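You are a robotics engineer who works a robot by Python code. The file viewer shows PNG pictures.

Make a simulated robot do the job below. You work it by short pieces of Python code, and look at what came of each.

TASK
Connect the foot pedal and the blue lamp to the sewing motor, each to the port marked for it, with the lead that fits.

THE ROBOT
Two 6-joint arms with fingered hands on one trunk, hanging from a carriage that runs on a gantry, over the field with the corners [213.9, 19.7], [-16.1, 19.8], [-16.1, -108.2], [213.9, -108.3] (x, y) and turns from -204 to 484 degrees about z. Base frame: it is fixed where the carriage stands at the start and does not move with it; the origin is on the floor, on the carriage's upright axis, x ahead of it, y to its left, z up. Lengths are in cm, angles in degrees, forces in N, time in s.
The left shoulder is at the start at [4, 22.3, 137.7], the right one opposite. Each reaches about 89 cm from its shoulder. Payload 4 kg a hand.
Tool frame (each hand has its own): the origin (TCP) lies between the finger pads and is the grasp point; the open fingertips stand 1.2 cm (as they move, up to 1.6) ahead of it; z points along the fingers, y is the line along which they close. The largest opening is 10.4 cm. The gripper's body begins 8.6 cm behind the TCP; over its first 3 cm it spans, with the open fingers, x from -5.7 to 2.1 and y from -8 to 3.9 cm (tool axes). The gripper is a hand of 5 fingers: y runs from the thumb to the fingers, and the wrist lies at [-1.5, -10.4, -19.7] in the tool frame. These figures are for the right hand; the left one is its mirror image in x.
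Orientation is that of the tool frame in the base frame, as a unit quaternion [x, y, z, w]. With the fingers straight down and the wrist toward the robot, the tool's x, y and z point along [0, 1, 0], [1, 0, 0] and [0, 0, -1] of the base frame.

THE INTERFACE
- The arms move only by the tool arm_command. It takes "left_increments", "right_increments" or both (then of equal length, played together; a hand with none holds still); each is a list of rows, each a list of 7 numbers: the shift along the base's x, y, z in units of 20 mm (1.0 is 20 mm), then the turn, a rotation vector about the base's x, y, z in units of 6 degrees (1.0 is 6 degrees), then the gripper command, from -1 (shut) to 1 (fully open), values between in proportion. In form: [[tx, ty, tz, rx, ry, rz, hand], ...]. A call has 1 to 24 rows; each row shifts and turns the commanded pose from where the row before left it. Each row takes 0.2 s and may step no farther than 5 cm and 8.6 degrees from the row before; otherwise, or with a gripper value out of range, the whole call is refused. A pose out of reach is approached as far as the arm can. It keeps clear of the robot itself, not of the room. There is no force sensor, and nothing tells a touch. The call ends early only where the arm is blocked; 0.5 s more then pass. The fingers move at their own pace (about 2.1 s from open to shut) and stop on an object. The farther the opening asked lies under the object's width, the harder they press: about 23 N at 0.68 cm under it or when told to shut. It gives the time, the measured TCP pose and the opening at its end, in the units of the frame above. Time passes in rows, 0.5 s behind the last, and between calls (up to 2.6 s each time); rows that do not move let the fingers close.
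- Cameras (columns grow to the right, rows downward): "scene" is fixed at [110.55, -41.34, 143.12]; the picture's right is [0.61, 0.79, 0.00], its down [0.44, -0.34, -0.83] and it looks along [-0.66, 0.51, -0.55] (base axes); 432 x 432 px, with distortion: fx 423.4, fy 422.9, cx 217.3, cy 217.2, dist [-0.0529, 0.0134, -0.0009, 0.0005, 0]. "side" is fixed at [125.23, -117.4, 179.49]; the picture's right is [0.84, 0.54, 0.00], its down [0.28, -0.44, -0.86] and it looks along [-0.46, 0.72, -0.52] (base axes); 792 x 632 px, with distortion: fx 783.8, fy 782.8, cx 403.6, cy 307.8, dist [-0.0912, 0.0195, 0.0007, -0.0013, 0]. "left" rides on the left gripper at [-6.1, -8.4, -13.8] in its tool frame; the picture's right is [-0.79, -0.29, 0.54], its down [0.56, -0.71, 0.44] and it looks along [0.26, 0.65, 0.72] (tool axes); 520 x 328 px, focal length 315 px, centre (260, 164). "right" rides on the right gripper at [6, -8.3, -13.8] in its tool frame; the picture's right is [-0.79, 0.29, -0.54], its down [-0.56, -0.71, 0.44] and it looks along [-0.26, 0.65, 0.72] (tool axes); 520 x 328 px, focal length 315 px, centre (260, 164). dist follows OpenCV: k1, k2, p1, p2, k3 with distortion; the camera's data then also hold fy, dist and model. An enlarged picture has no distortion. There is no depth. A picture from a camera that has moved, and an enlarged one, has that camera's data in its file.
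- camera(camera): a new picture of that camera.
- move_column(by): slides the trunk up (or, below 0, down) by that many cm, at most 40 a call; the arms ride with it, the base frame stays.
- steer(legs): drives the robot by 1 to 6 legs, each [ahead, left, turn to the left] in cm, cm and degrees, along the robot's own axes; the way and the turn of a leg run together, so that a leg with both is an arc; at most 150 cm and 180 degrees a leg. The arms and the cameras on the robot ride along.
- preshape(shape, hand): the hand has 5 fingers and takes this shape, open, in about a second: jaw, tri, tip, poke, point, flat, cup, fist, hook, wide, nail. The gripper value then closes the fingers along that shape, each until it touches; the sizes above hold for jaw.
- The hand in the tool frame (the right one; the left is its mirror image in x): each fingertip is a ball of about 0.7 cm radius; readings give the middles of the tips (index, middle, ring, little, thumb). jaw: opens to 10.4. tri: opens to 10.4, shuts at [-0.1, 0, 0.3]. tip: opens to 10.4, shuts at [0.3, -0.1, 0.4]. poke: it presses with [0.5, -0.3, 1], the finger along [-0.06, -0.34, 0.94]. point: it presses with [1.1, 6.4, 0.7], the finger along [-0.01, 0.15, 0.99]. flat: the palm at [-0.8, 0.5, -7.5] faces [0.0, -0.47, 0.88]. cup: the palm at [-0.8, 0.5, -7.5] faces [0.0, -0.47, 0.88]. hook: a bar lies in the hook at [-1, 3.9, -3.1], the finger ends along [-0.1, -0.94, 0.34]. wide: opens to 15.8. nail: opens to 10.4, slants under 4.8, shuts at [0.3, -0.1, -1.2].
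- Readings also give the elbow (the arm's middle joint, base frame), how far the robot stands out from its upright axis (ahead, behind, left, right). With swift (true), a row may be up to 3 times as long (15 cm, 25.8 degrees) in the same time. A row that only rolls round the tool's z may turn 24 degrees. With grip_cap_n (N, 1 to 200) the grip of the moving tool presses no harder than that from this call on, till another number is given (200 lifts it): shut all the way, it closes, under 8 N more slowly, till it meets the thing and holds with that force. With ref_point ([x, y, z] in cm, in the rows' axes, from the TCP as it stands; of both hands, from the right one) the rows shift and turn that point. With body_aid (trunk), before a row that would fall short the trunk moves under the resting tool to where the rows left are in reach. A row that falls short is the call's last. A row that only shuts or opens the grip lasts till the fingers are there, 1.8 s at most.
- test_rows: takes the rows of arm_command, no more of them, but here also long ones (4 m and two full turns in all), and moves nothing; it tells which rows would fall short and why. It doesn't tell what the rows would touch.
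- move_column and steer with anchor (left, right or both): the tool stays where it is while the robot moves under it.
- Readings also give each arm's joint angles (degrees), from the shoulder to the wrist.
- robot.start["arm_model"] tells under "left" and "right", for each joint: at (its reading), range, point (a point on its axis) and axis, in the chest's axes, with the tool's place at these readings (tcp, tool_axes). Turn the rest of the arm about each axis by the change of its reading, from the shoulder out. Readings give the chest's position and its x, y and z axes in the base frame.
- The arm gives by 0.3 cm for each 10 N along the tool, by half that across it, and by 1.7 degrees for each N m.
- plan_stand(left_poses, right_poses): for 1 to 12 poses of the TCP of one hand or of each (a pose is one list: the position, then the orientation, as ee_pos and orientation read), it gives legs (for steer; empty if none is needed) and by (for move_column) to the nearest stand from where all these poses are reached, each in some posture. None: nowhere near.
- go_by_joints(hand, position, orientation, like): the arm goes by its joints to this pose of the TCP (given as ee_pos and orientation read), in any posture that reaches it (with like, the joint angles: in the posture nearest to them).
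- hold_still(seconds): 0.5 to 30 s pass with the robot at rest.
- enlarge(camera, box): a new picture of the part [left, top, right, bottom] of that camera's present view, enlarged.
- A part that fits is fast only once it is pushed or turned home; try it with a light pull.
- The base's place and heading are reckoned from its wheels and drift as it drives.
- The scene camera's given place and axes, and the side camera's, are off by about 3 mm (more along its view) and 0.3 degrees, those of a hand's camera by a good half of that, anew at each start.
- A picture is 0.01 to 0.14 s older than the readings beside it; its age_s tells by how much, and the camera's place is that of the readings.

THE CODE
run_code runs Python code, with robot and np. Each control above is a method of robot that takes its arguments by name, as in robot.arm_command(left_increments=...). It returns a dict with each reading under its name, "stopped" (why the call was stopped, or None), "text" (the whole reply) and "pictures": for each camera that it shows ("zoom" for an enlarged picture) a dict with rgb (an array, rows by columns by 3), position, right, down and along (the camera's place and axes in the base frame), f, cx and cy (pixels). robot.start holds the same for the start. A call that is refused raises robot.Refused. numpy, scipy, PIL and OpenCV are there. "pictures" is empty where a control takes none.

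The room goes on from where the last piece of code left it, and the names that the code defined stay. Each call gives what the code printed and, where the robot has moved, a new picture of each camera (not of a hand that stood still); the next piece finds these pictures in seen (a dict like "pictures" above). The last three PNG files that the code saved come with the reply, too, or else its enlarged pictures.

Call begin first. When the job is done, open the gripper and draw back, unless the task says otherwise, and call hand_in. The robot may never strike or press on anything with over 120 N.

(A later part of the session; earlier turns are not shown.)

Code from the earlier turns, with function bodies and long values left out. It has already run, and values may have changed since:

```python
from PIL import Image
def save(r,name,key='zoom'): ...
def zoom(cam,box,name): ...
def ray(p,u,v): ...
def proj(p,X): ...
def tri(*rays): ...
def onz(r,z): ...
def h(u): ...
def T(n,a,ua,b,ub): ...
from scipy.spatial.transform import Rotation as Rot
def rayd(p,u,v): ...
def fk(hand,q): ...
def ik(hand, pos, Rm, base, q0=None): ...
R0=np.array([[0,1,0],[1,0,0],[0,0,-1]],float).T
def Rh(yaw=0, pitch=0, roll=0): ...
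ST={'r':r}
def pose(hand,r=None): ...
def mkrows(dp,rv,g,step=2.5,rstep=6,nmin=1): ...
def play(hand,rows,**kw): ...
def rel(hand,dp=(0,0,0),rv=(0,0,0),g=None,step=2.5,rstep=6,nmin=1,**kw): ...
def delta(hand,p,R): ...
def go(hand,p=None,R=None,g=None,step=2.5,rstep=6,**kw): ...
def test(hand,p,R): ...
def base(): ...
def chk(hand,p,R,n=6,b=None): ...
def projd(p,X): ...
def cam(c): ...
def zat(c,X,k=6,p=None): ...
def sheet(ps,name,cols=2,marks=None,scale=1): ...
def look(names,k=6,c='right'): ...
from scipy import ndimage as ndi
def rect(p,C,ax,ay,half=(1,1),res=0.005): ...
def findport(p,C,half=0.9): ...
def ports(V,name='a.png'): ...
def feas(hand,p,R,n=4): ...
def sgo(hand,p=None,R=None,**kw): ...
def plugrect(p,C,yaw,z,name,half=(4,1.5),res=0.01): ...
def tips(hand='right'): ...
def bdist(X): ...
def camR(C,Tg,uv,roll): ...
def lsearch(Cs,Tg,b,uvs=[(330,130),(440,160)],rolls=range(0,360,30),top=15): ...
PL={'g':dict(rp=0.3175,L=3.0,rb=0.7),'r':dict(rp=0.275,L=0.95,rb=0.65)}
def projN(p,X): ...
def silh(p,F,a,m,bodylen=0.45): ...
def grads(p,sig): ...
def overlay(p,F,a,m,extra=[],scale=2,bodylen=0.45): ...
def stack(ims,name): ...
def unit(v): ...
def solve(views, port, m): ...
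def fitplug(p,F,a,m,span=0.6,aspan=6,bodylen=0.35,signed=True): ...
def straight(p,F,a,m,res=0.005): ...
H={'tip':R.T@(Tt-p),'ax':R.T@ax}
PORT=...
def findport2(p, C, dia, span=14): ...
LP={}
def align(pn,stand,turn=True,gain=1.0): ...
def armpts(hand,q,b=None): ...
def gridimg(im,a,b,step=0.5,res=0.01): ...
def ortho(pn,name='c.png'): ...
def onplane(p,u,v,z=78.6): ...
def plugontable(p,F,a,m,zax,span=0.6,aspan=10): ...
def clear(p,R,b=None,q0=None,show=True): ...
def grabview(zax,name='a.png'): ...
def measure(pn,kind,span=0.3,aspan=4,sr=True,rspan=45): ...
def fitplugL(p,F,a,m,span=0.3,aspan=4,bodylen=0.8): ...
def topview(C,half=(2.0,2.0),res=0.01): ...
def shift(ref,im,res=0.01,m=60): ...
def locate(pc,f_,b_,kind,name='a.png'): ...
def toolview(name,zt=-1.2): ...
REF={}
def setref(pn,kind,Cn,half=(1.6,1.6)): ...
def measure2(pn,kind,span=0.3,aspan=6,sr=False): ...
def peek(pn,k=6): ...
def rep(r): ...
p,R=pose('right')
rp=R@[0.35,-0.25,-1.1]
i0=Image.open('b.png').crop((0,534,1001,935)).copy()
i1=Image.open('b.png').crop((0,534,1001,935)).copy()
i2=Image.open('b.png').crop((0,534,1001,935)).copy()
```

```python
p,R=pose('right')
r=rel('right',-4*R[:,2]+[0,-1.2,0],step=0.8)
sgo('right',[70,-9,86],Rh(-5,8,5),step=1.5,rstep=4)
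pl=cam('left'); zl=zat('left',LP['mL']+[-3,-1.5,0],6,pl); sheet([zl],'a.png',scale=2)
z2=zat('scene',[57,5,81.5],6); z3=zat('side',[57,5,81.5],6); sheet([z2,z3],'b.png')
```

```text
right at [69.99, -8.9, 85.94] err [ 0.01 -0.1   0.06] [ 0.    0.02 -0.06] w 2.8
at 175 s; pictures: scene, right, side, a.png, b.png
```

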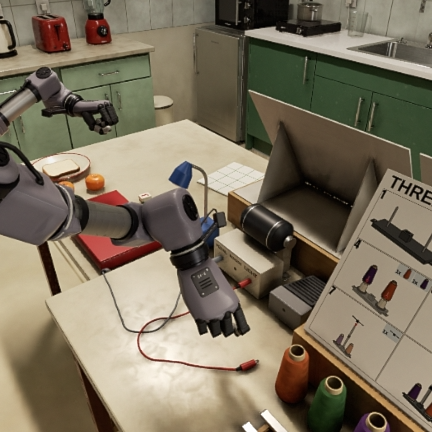

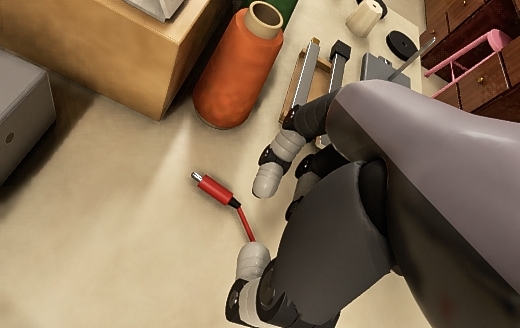

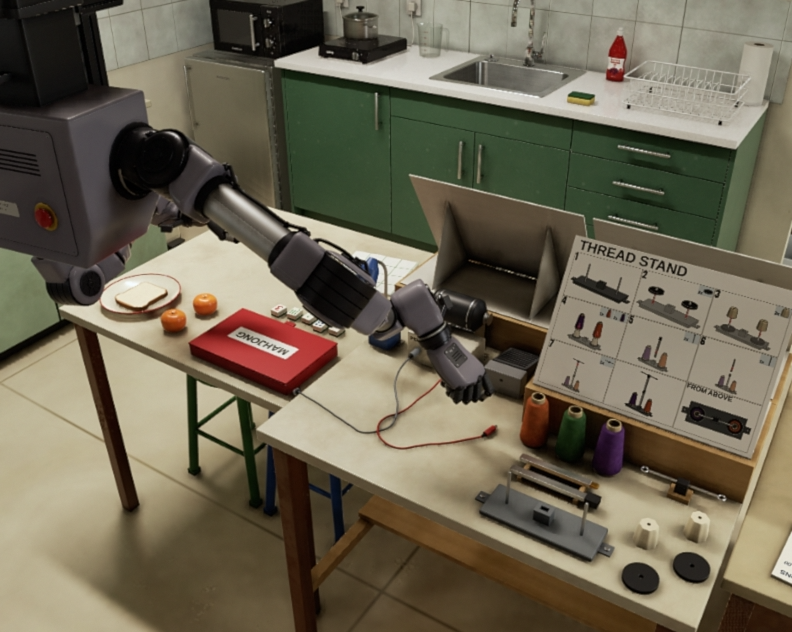

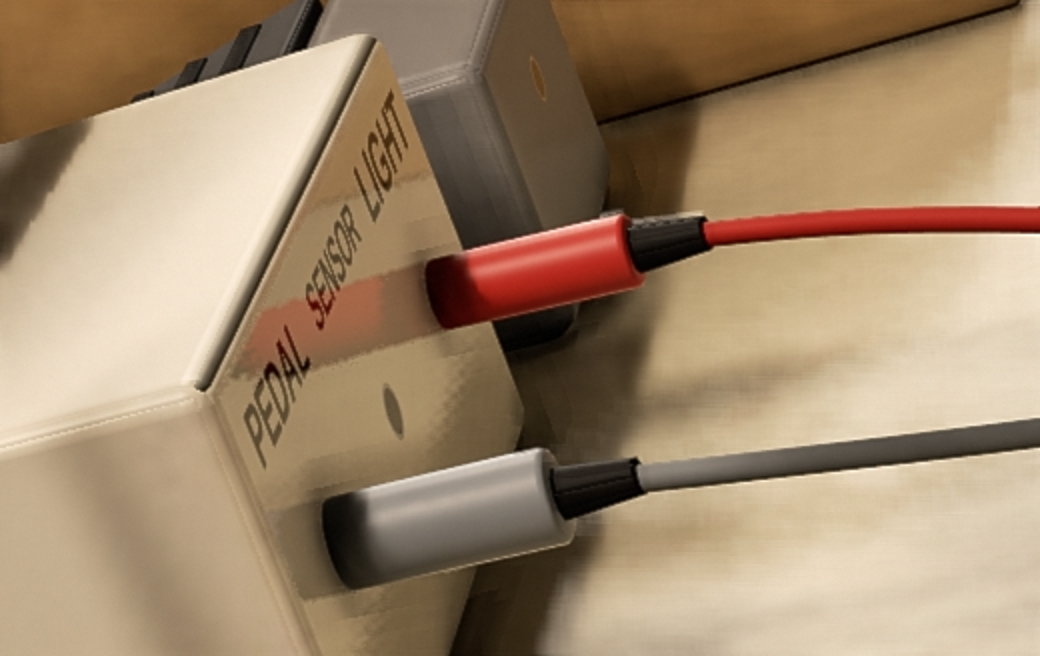

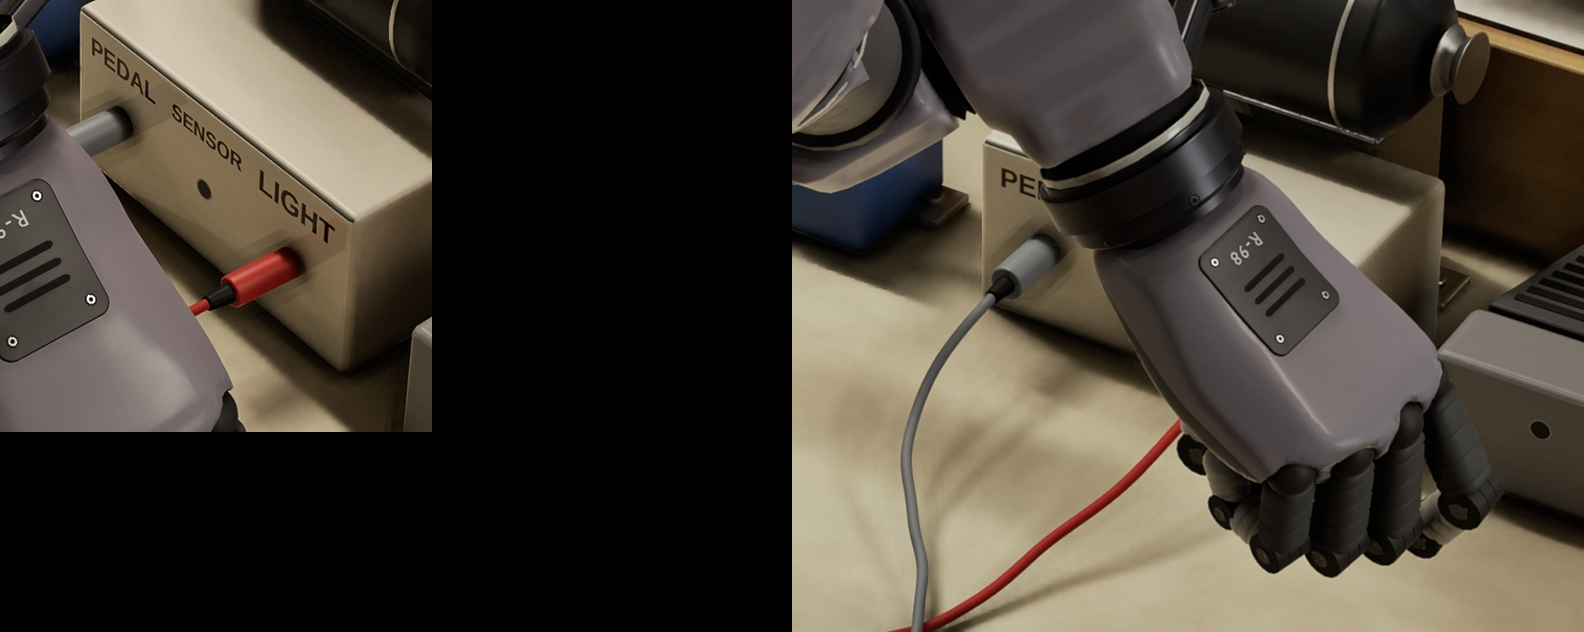

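```python
pc=cam('right')
A,d=locate(pc,(204,182),(229,198),'r','b.png')
for uv in [(194,103),(200,116),(212,127),(225,129),(238,126),(246,119)]: print(onplane(pc,*uv,78.0))
print('wood',onplane(pc,160,121,78.0))
print('rack',onplane(pc,279,125,79.0))
for yaw,pit,rl in [(-12,0,-15),(-12,0,-25),(-12,0,-35),(-15,0,-25),(-15,-3,-30)]:
    R=Rh(yaw,pit,rl); p=PORT['lamp']-R@[1.9,-0.5,-1.0]; print(p); clear(p,R,q0=[8,-7,0,66,-69,-88,115])
```

```text
front [75.64 -6.07 78.6 ] heading 78.0 mono z 76.94
[82.69 -2.46 78.  ]
[81.63 -3.48 78.  ]
[81.1  -4.88 78.  ]
[81.57 -6.04 78.  ]
[82.6  -7.07 78.  ]
[83.86 -7.54 78.  ]
wood [79.2 -0.7 78. ]
rack [ 84.24 -10.67  79.  ]
[39.83  3.74 80.61]
[ 18.  -5.   0.  58. -52. -99. 116.] e 0.00 m 16 lamp 2.3 knuck other 2.2 thenar 8 wfore [20.7  3.5 92.5]
[39.96  3.71 80.76]
[  21.   -6.    0.   47.  -60. -100.  121.] e 0.00 m 15 lamp 2.4 knuck other 2.2 thenar 8 wfore [19.1  3.3 89.5]
[40.07  3.69 80.92]
[  26.   -7.    0.   32.  -67. -102.  129.] e 0.00 m 13 lamp 2.7 knuck other 1.9 knuck 8 wfore [18.   2.8 86.5]
[39.85  3.69 80.76]
[  23.   -6.    0.   44.  -59. -102.  124.] e 0.00 m 13 lamp 2.3 knuck other 2.2 thenar 8 wfore [19.   4.1 89.6]
[39.85  3.64 80.92]
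[  28.   -6.    0.   34.  -60. -104.  127.] e 0.00 m 11 lamp 2.1 knuck other 2.1 knuck 8 wfore [18.4  4.9 88.4]
at 175 s; pictures: b.png
```

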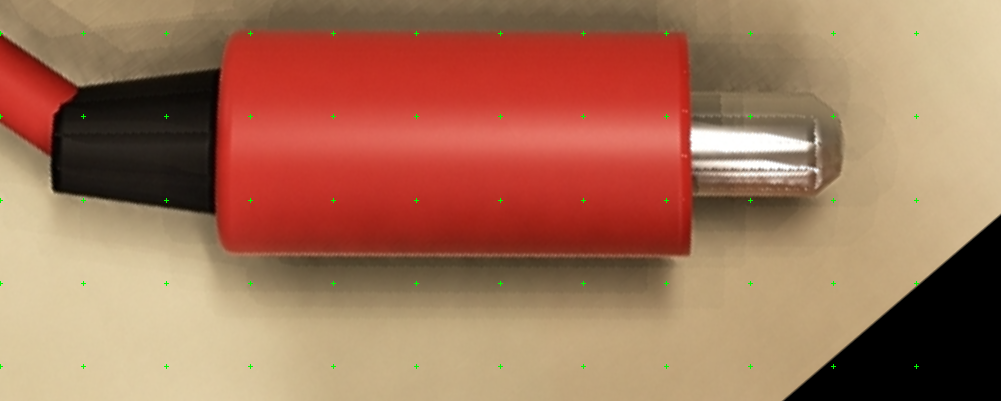

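```python
for b_ in [base(),base()[:3]+(128,),base()[:3]+(124,)]:
    for yaw,pit,rl in [(-11,-3,-32),(-11,5,-32)]:
        R=Rh(yaw,pit,rl); p=PORT['lamp']-R@[1.9,-0.5,-1.0]; clear(p,R,b=b_,q0=[8,-7,0,66,-69,-88,115])
Fr=np.array([75.34,-5.9,78.6]); d=np.array([np.cos(np.radians(78)),np.sin(np.radians(78)),0])
Rg=Rh(-21,5,0); pin=Fr-1.6*d; gp=pin-Rg@[0.4,-0.1,-1.25]; print(gp)
clear(gp,Rg)
rel('right',g=-0.56,nmin=2)
sgo('right',[gp[0]-0.5,gp[1]-0.5,81],Rg,step=1.2,rstep=3)
sgo('right',[gp[0],gp[1],78.2],Rg,step=0.6)
ax_,ay_=grabview(78.55)
```

```text
[  26.   -6.    0.   35.  -64. -102.  125.] e 0.00 m 13 lamp 2.3 knuck other 2.0 knuck 8 wfore [18.3  3.6 87.6]
[ 20.  -7.   0.  43. -69. -98. 127.] e 0.00 m 16 lamp 3.2 knuck other 2.1 knuck 8 wfore [18.5  1.1 86.8]
[  21.   -7.    0.   55.  -69. -108.  111.] e 0.00 m 7 lamp 2.3 knuck other 2.0 knuck 8 wfore [18.4  4.9 86.8]
[  16.   -8.    0.   60.  -72. -103.  114.] e 0.00 m 12 lamp 3.2 knuck other 2.1 knuck 8 wfore [18.4  2.5 86.2]
[  20.   -7.    0.   63.  -71. -111.  103.] e 0.00 m 4 lamp 2.3 knuck other 2.0 knuck 8 wfore [18.5  5.7 86.6]
[  16.   -8.    0.   68.  -74. -105.  107.] e 0.00 m 10 lamp 3.2 knuck other 2.1 knuck 8 wfore [18.4  3.2 86. ]
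[75.   -7.77 77.32]
[ -7.  40.   0.  67.   6. -75. 119.] e 0.00 m 40 lamp 15.0 w3 other 3.0 knuck 5 wfore [59.  -8.  93.3]
right at [74.52, -8.28, 81.24] err [-0.02  0.01 -0.24] [-0.15 -0.22 -0.46] w 2.2
right at [75.01, -7.9, 77.92] err [-0.01  0.13  0.28] [0.19 0.27 0.04] w 2.2
tcp [75.01 -7.9  77.92] origin px 375.0 312.5 125 px/cm [[0.78, 1.77, -1.17], [-0.99, -0.42, -4.68], [-2.63, -0.69, -5.5], [-4.13, -0.97, -6.14], [0.01, -2.02, -1.31]]
at 179 s; pictures: scene, right, side, a.png
```

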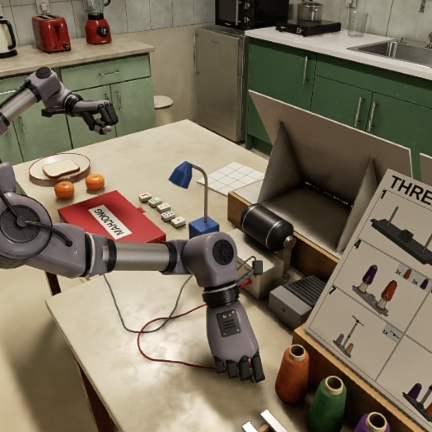

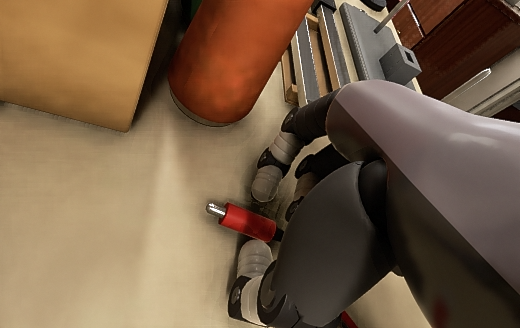

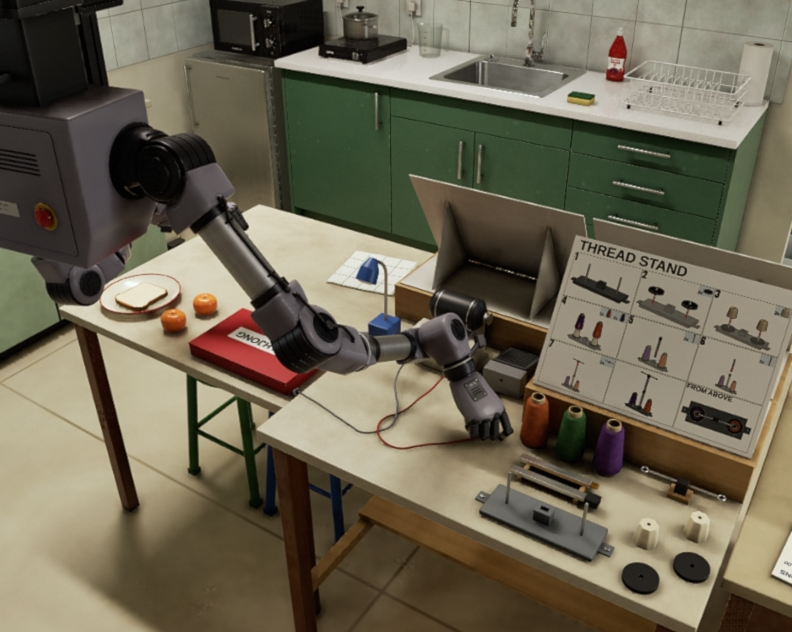

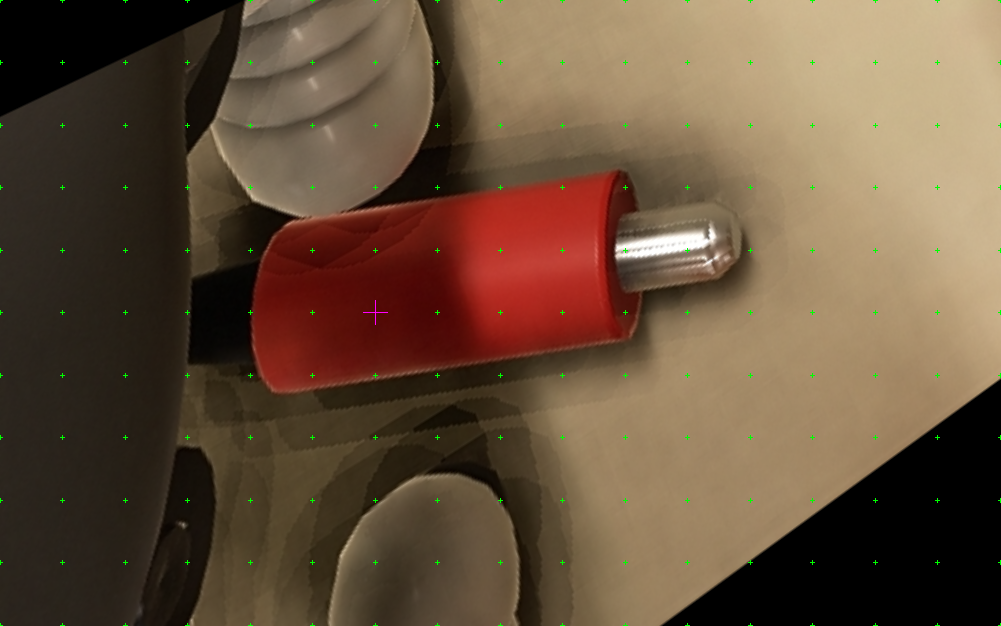

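```python
rep(rel('right',-0.05*ay_+[0,0,-0.5],step=0.25))
rep(rel('right',[0,0,-0.2],step=0.2))
rep(rel('right',g=-1,nmin=4,grip_cap_n=10))
i0=toolview('a.png')
rep(rel('right',[0,0,1.0],step=0.4))
i1=toolview('a.png'); stack([i0,i1],'a.png')
```

```text
[74.92, -7.82, 77.52] [0.78, 1.77, -1.17] [0.01, -2.02, -1.31] 2.21
[74.92, -7.74, 77.49] [0.78, 1.77, -1.17] [0.06, -2.0, -1.37] 2.33
[74.95, -7.82, 77.47] [0.61, 0.8, -1.38] [-0.01, -1.41, -1.43] 0.89
[74.85, -7.87, 78.2] [0.72, 0.86, -1.19] [0.03, -1.27, -1.38] 0.63
at 182 s; pictures: scene, right, side, a.png
```

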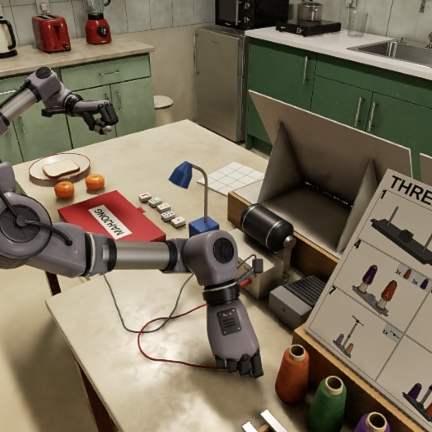

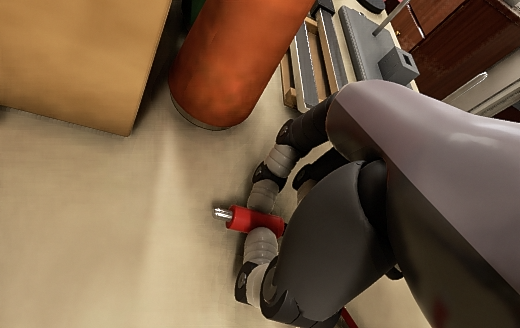

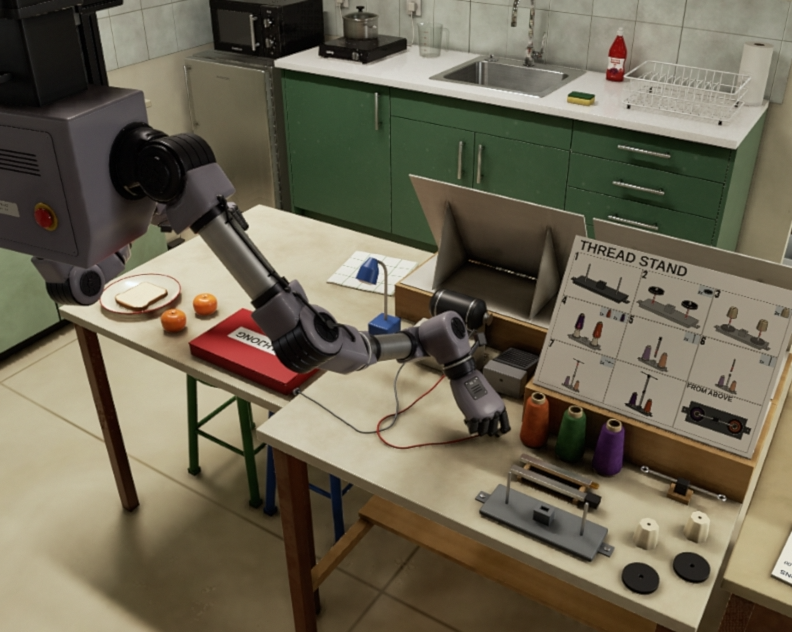

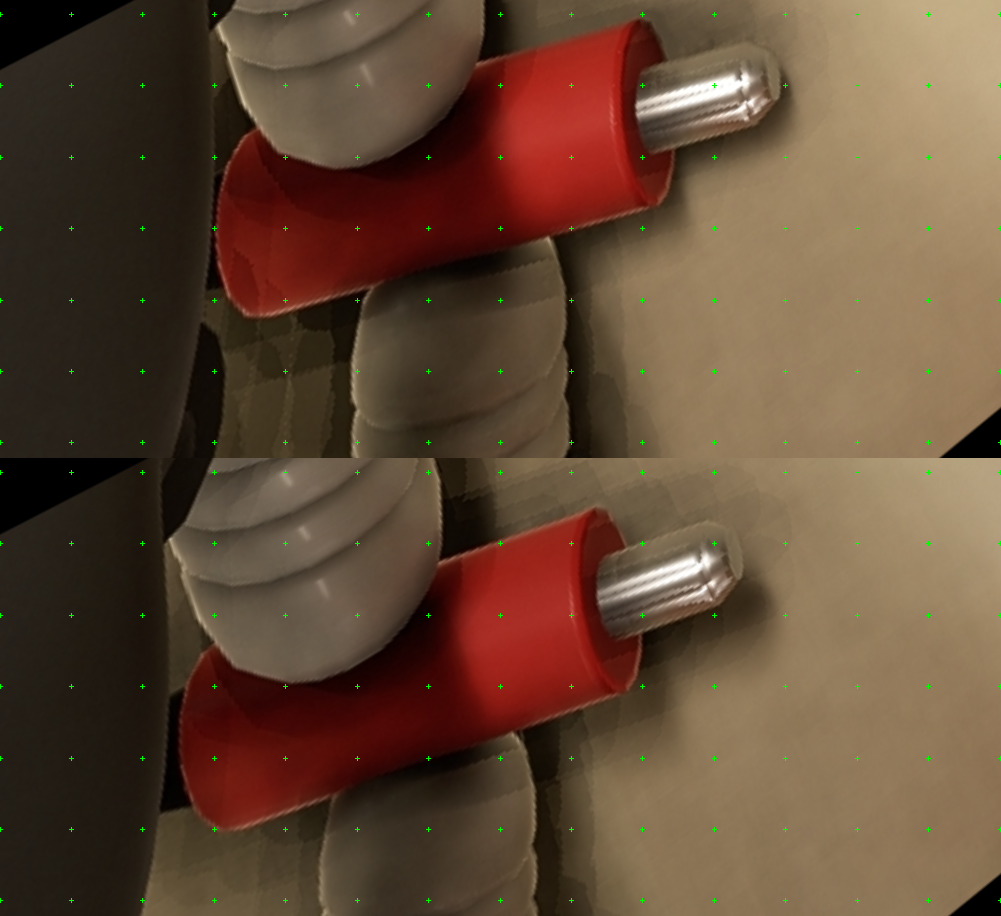

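```python
from scipy.spatial.transform import Slerp
def pathchk(W,n=3):
    p0,R0_=pose('right'); q=ST['r']['right_joint angles']; out=[]
    for p,R in W:
        rv=Rot.from_matrix(R@R0_.T).as_rotvec()
        for s in np.linspace(0,1,n+1)[1:]:
            pp=p0+(np.array(p)-p0)*s; RR=Rot.from_rotvec(rv*s).as_matrix()@R0_
            q=ik('right',pp,RR,base(),q)[0]; out.append(clear(pp,RR,q0=q,show=False))
        p0,R0_=np.array(p,float),R
    out=np.array(out); print('ik err',out[:,0].max().round(2),'margin',out[:,1].min().round(0),'lamp',out[:,2].round(1),'other',out[:,3].round(1))
    return out
W=[([72,-10,83],Rh(-18,5,0)),([58,-13,84],Rh(-17,5,-10)),([47,-12,83.5],Rh(-15,0,-22))]
o=pathchk(W+[([40,-6.5,81],Rh(-15,-3,-30))])
assert o[:,0].max()<0.1 and o[:,2].min()>2 and o[:,3].min()>1.5
for p,R in W: go('right',p,R,step=1.2,rstep=3)
i1=toolview('a.png')
```

```text
ik err 0.0 margin 7.0 lamp [14.4 14.3 14.6 11.3  8.9  6.4  2.6  0.4  1.7  3.4  6.2  6.5] other [ 4.2  5.2  6.5 11.6 13.7 14.  12.9 12.3 10.8  8.9  7.6  6.1]
Traceback (most recent call last):
  File "code80", line 14, in <module>
    assert o[:,0].max()<0.1 and o[:,2].min()>2 and o[:,3].min()>1.5
           ^^^^^^^^^^^^^^^^^^^^^^^^^^^^^^^^^^^^^^^^^^^^^^^^^^^^^^^^
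AssertionError
at 182 s; pictures: none, as the robot has not moved
```

```python
W=[([72,-11,82.5],Rh(-18,5,0)),([58,-15,82.5],Rh(-15,5,-12)),([47,-14.5,82],Rh(-13,3,-22)),([42,-10,81.5],Rh(-14,0,-26))]
o=pathchk(W+[([40,-6.5,81],Rh(-15,-3,-30))])
assert o[:,0].max()<0.1 and o[:,2].min()>2 and o[:,3].min()>1.5
for p,R in W: go('right',p,R,step=1.2,rstep=3)
i1=toolview('a.png')
```

```text
ik err 0.0 margin 7.0 lamp [14.6 14.8 15.3 12.4 10.6  7.5  4.9  4.   5.2  5.1  5.7  6.8  7.5  7.1  6.5] other [ 4.2  5.4  6.8 12.  13.8 14.2 12.6 10.6  9.3  8.8  8.2  7.7  7.1  6.6  6.1]
right at [72.26, -11.09, 82.54] err [-0.26  0.09 -0.04] [-0.13  0.29  0.17] w 0.63
right at [57.83, -14.87, 82.67] err [ 0.17 -0.13 -0.17] [-0.35 -0.25  0.36] w 0.63
right at [46.93, -14.35, 81.83] err [ 0.07 -0.15  0.17] [ 0.36 -0.2  -0.43] w 0.63
right at [42.04, -10.18, 81.64] err [-0.04  0.18 -0.14] [-0.16  0.29  0.21] w 0.56
at 191 s; pictures: scene, right, side, a.png
```

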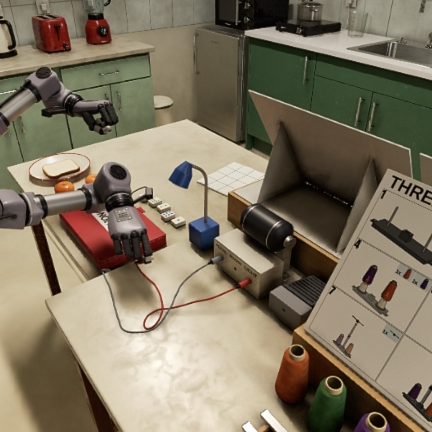

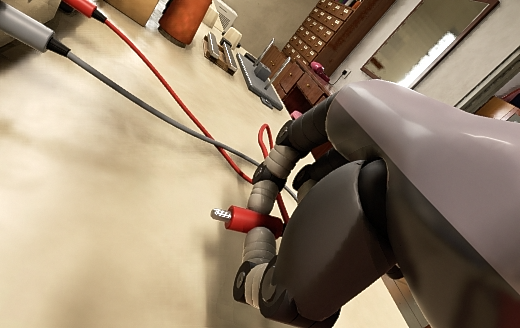

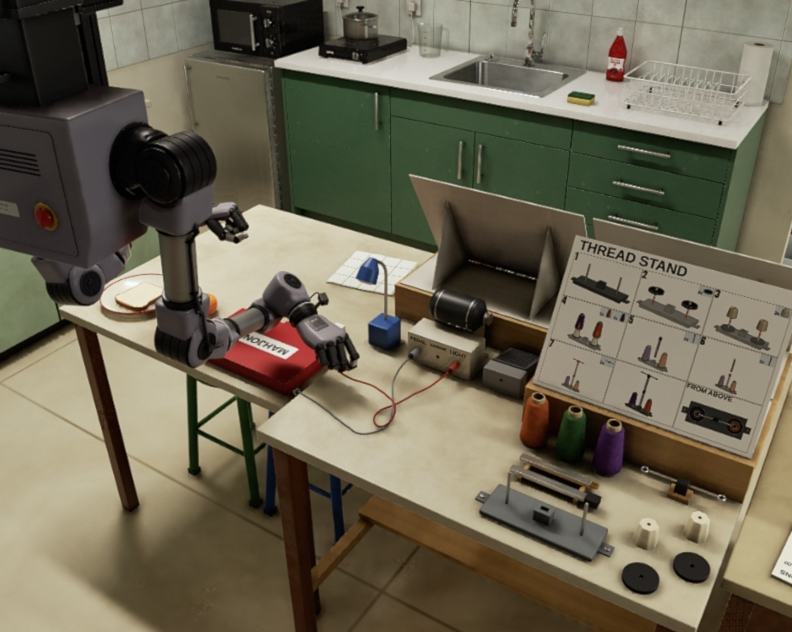

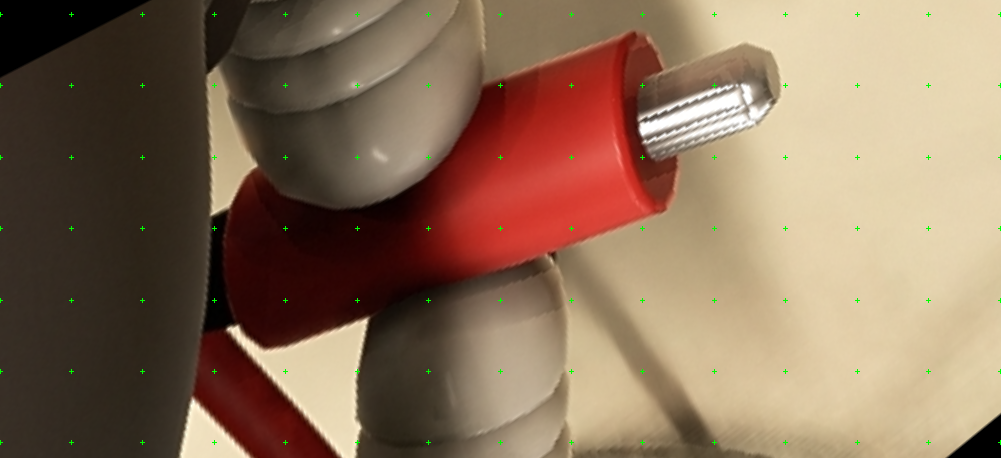

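```python
sgo('right',[40.2,-5.5,81],Rh(-17,-3,-31),step=1.0,rstep=2)
p,R=pose('right'); H['tip']=np.array([2.8,-0.9,-0.9]); H['ax']=unit([1,-0.3,0.05]); T0=p+R@H['tip']; print(T0,R@H['ax'])
z2=zat('scene',(T0+PORT['lamp'])/2,6); z3=zat('side',(T0+PORT['lamp'])/2,6); sheet([z2],'a.png',scale=2,marks=[[T0]])
z4=zat('side',[52,-12,79],5); sheet([z3,z4],'b.png')
```

```text
right at [40.26, -5.64, 81.05] err [-0.06  0.14 -0.05] [-0.06  0.06  0.21] w 0.55
[39.99 -2.58 81.23] [ 0.1   0.97 -0.23]
at 193 s; pictures: scene, right, side, a.png, b.png
```

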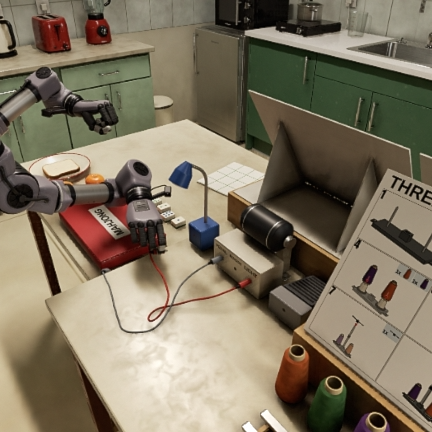

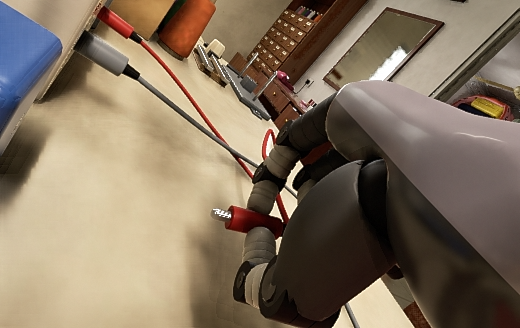

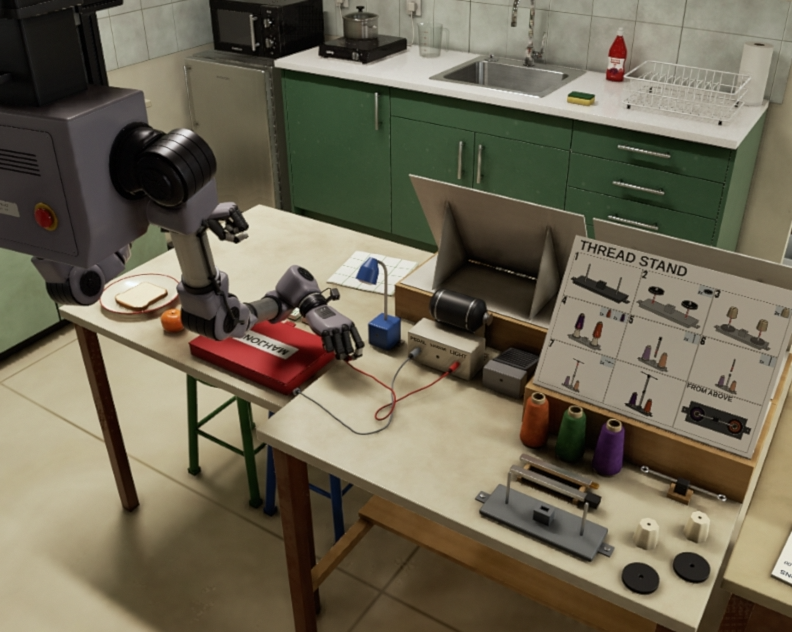

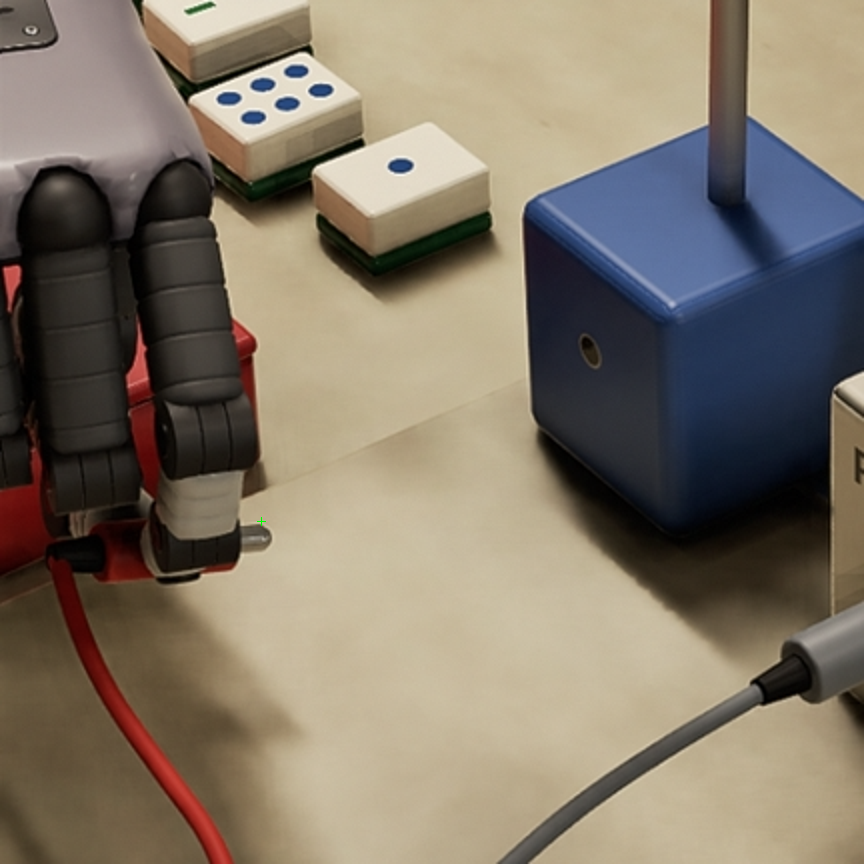

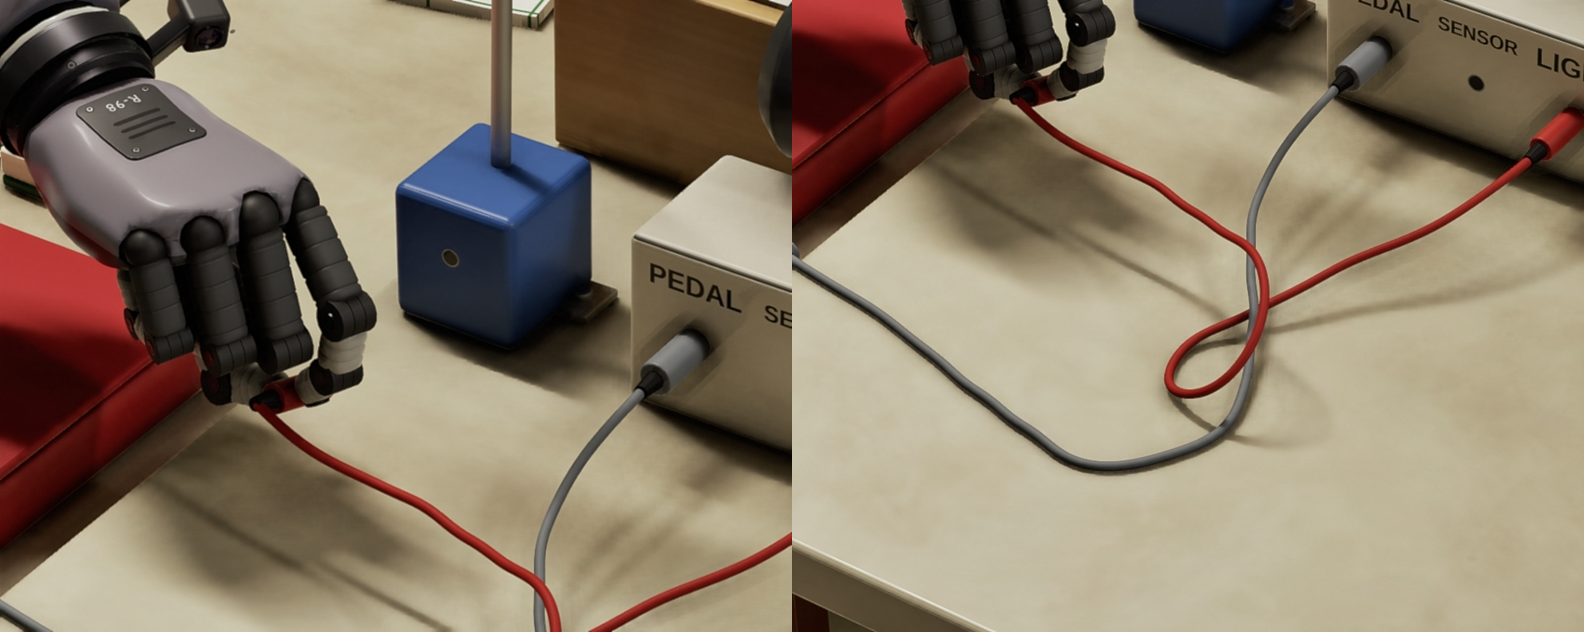

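```python
def Rp(roll,ax):
    a_=R0@unit(ax); c=np.cross(a_,[0,1,0]); Ra=Rot.from_rotvec(unit(c)*np.arccos(a_[1])).as_matrix()
    return Rot.from_euler('y',roll,degrees=True).as_matrix()@Ra@R0
Rn=Rp(-31,H['ax']); pn_=PORT['lamp']+[0,-8.2,0]-Rn@H['tip']
clear(pn_,Rn); pe=PORT['lamp']+[0,0.95,0]-Rn@H['tip']; clear(pe,Rn)
sgo('right',pn_,Rn,step=1.0,rstep=2)
p,R=pose('right'); T0=p+R@H['tip']; a0=R@H['ax']; F0=T0-0.95*a0
pc=cam('right'); zr=zat('right',F0,6,pc); zrp=zat('right',PORT['lamp'],6,pc)
Fr_,ar_=fitplug(zr,F0,a0,PL['r'],span=0.5,aspan=8,signed=True,bodylen=0.6)
zs=zat('scene',(T0+PORT['lamp'])/2,6); zd=zat('side',(T0+PORT['lamp'])/2,6)
def crop(z,X,hw=45,k=8):
    u,v=proj(z,X); u0,v0=int(u)-hw,int(v)-hw
    im=Image.fromarray(z['rgb']).crop((u0,v0,u0+2*hw,v0+2*hw)).resize((2*hw*k,2*hw*k),Image.BICUBIC)
    return im,(lambda x,y:(u0+(x+.5)/k-.5,v0+(y+.5)/k-.5))
c1,m1=crop(zs,T0-2.3*a0,75,6); c1.save('a.png')
c2,m2=crop(zd,T0-3*a0,75,6); c2.save('b.png')
stack([straight(zr,Fr_,ar_,PL['r']),Image.fromarray(zrp['rgb'])],'c.png')
```

```text
[   3.  -10.    0.   66.  -71. -100.  130.] e 0.00 m 13 lamp 7.4 knuck other 5.0 w3 6 wfore [18.3 -7.3 86.9]
[ 20.  -7.   0.  44. -67. -99. 135.] e 0.00 m 16 lamp 3.6 knuck other 2.3 knuck 8 wfore [18.4  1.3 87.2]
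right at [40.28, -5.16, 80.51] err [-0.19 -0.18  0.08] [ 0.37  0.14 -0.11] w 0.55
at 195 s; pictures: scene, right, side, a.png, b.png, c.png
```

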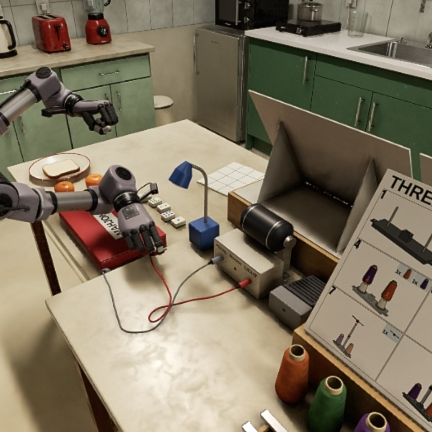

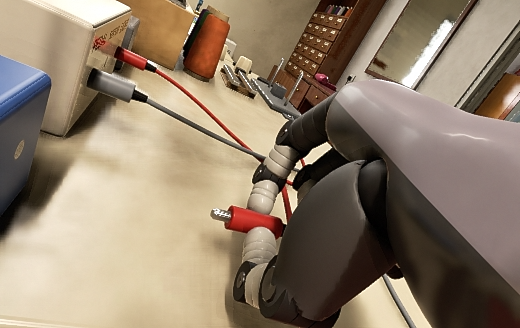

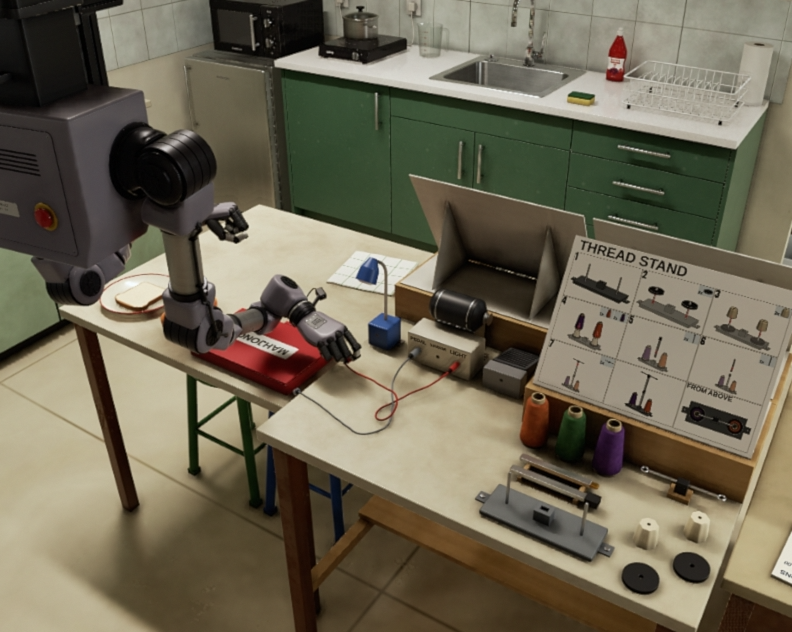

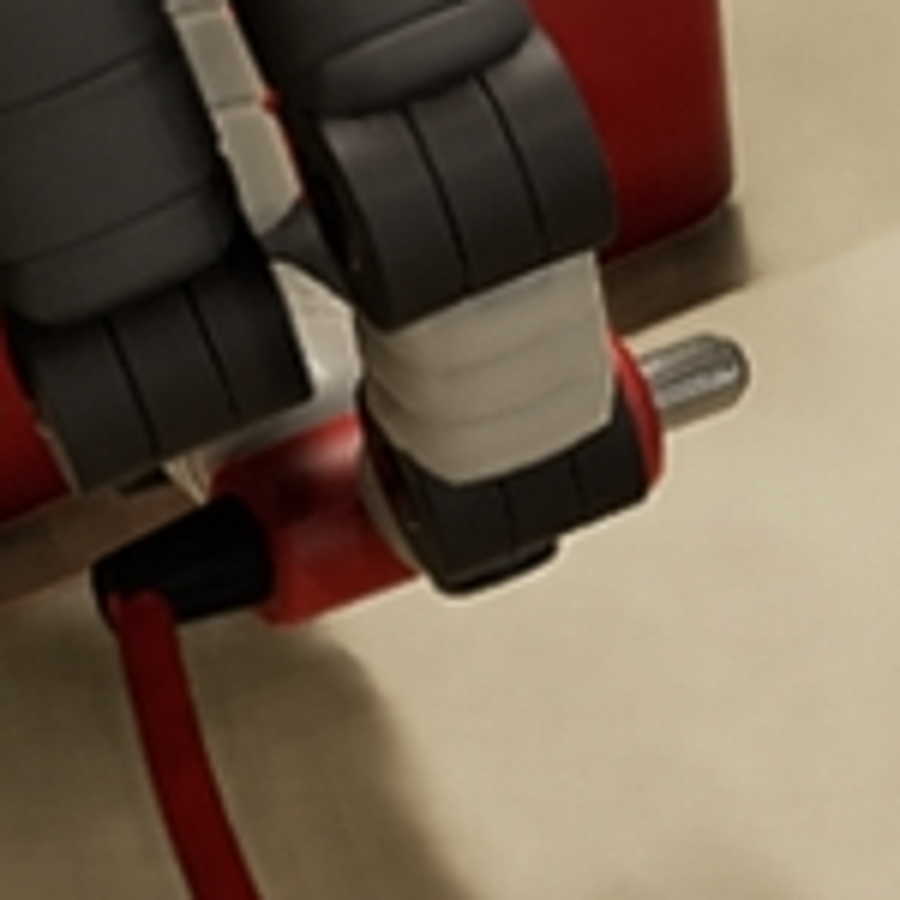

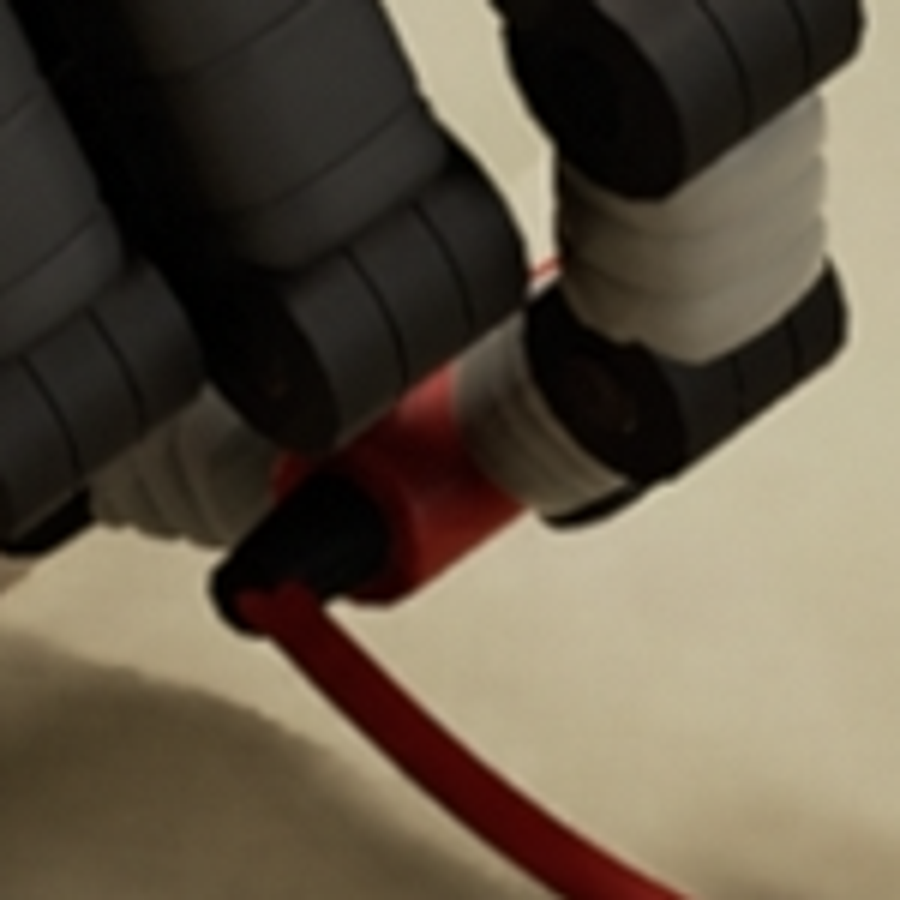

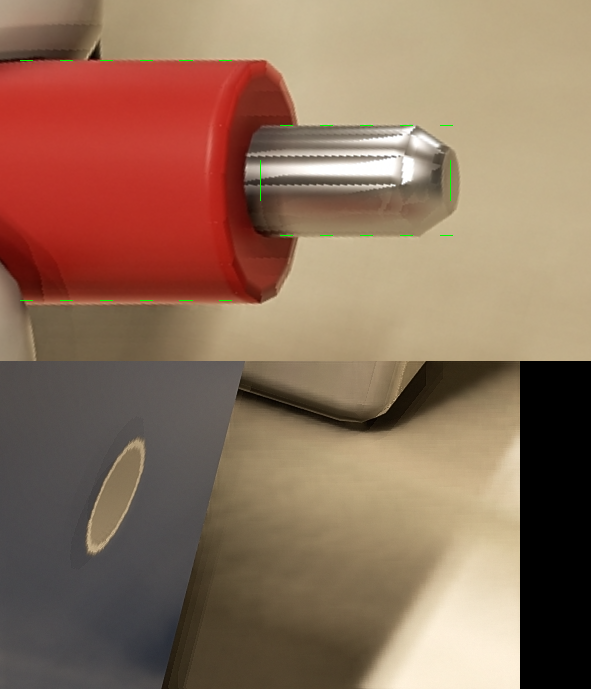

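```python
port=PORT['lamp']
Xs,v2=findport2(zs,port,0.65,12)
o_,d_=ray(zrp,116,135); Xr=o_+d_*np.linalg.norm(port-o_); print(Xr-port,Xs-port)
def fromclicks(z,tip,rear,Tg,a):
    o_,d1=ray(z,*tip); _,d2=ray(z,*rear)
    T_=o_+d1*np.linalg.norm(Tg-o_); R_=o_+d2*np.linalg.norm(Tg-4.75*a-o_); a_=unit(T_-R_); return T_-0.95*a_,a_
Fs,as_=fromclicks(zs,m1(738,362),m1(122,600),T0,a0)
Tt,ax=solve([(zr['position'],Fr_,ar_,Xr),(zs['position'],Fs,as_,Xs)],port,PL['r'])
print('tool tip',R.T@(Tt-p),R.T@ax,'mono',R.T@(Fr_+0.95*ar_-p))
H['last']=(Tt,ax); H['new']=(R.T@(Tt-p),R.T@ax)
# reference patch: the lamp base's front left top corner, seen on its left face
def faceview(C,ax1,ax2,half=(1.3,1.3),res=0.01):
    pc=cam('right'); z=zat('right',C,3,pc); return rect(z,C,ax1,ax2,half,res)[0]
pc=cam('right'); print(projd(pc,[36.75,5.9,83.7]),projd(pc,[42.2,5.9,83.7]))
stack([v2],'a.png')
```

```text
[ 0.1  -0.02  0.15] [-0.04 -0.03  0.02]
tip-port [ 0.07 -8.03 -0.48] yaw(+left) -0.6 pitch(+up) -2.5 res [0.0, 0.0] [0.02, 0.02]
tool tip [ 2.69 -1.17 -0.63] [ 0.95 -0.29  0.09] mono [ 2.67 -0.9  -0.5 ]
[-18.22 128.56] [51.22 79.51]
at 195 s; pictures: a.png
```

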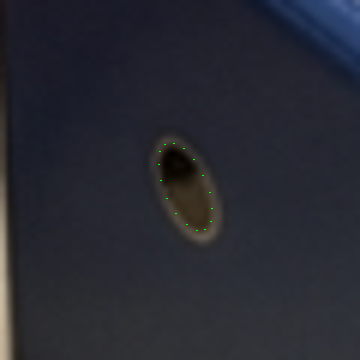

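```python
def edgeprof(C,ylen=0.5,half=0.8):
    pc=cam('right'); z=zat('right',C,5,pc); v=unit(np.array(C)-z['position']); n=unit(np.cross([0,1,0],v)); n*=np.sign(n[2])
    im,a_,b_=rect(z,C,[0,1,0],-n,(ylen,half),0.005); f=im.astype('f4'); g=(f[...,2]/(f.sum(2)+1)).mean(1); dg=np.gradient(ndi.gaussian_filter1d(g,2))
    i=np.argmax(dg); return -b_[i],n,im
def mlamp(rport=False):
    global zs,zr,m1,T0,a0,Fr_,ar_,Xr,Xs
    port=PORT['lamp']; p,R=pose('right'); T0=p+R@H['tip']; a0=R@H['ax']; F0=T0-0.95*a0
    pc=cam('right'); zr=zat('right',F0,6,pc)
    Fr_,ar_=fitplug(zr,F0,a0,PL['r'],span=0.4,aspan=4,signed=rport,bodylen=0.6)
    e,n,im=edgeprof([42.2,6.9,83.7]); print('edge',e)
    ims=[straight(zr,Fr_,ar_,PL['r']),Image.fromarray(im)]
    if rport:
        zrp=zat('right',port,6,pc); REF['lampz']=zrp; REF['lampe']=e; ims.append(Image.fromarray(zrp['rgb']))
    else:
        v=unit(port-zr['position']); n=unit(np.cross([0,1,0],v)); n*=np.sign(n[2]); Xr=REF['lampX']+(e-REF['lampe'])*n
    zs=zat('scene',(T0+port)/2-[0,1,0],6); c1,m1=crop(zs,T0-1.8*a0,75,6); c1.save('a.png'); stack(ims,'c.png')
align('lamp',5.6)
mlamp(True)
```

```text
moved [-0.04  2.46  0.36] [ 2.47 -0.    0.6 ] now [40.24, -2.56, 80.76] wanted [40.24 -2.7  80.87]
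edge 0.16499999999999948
at 196 s; pictures: scene, right, side, a.png, c.png
```

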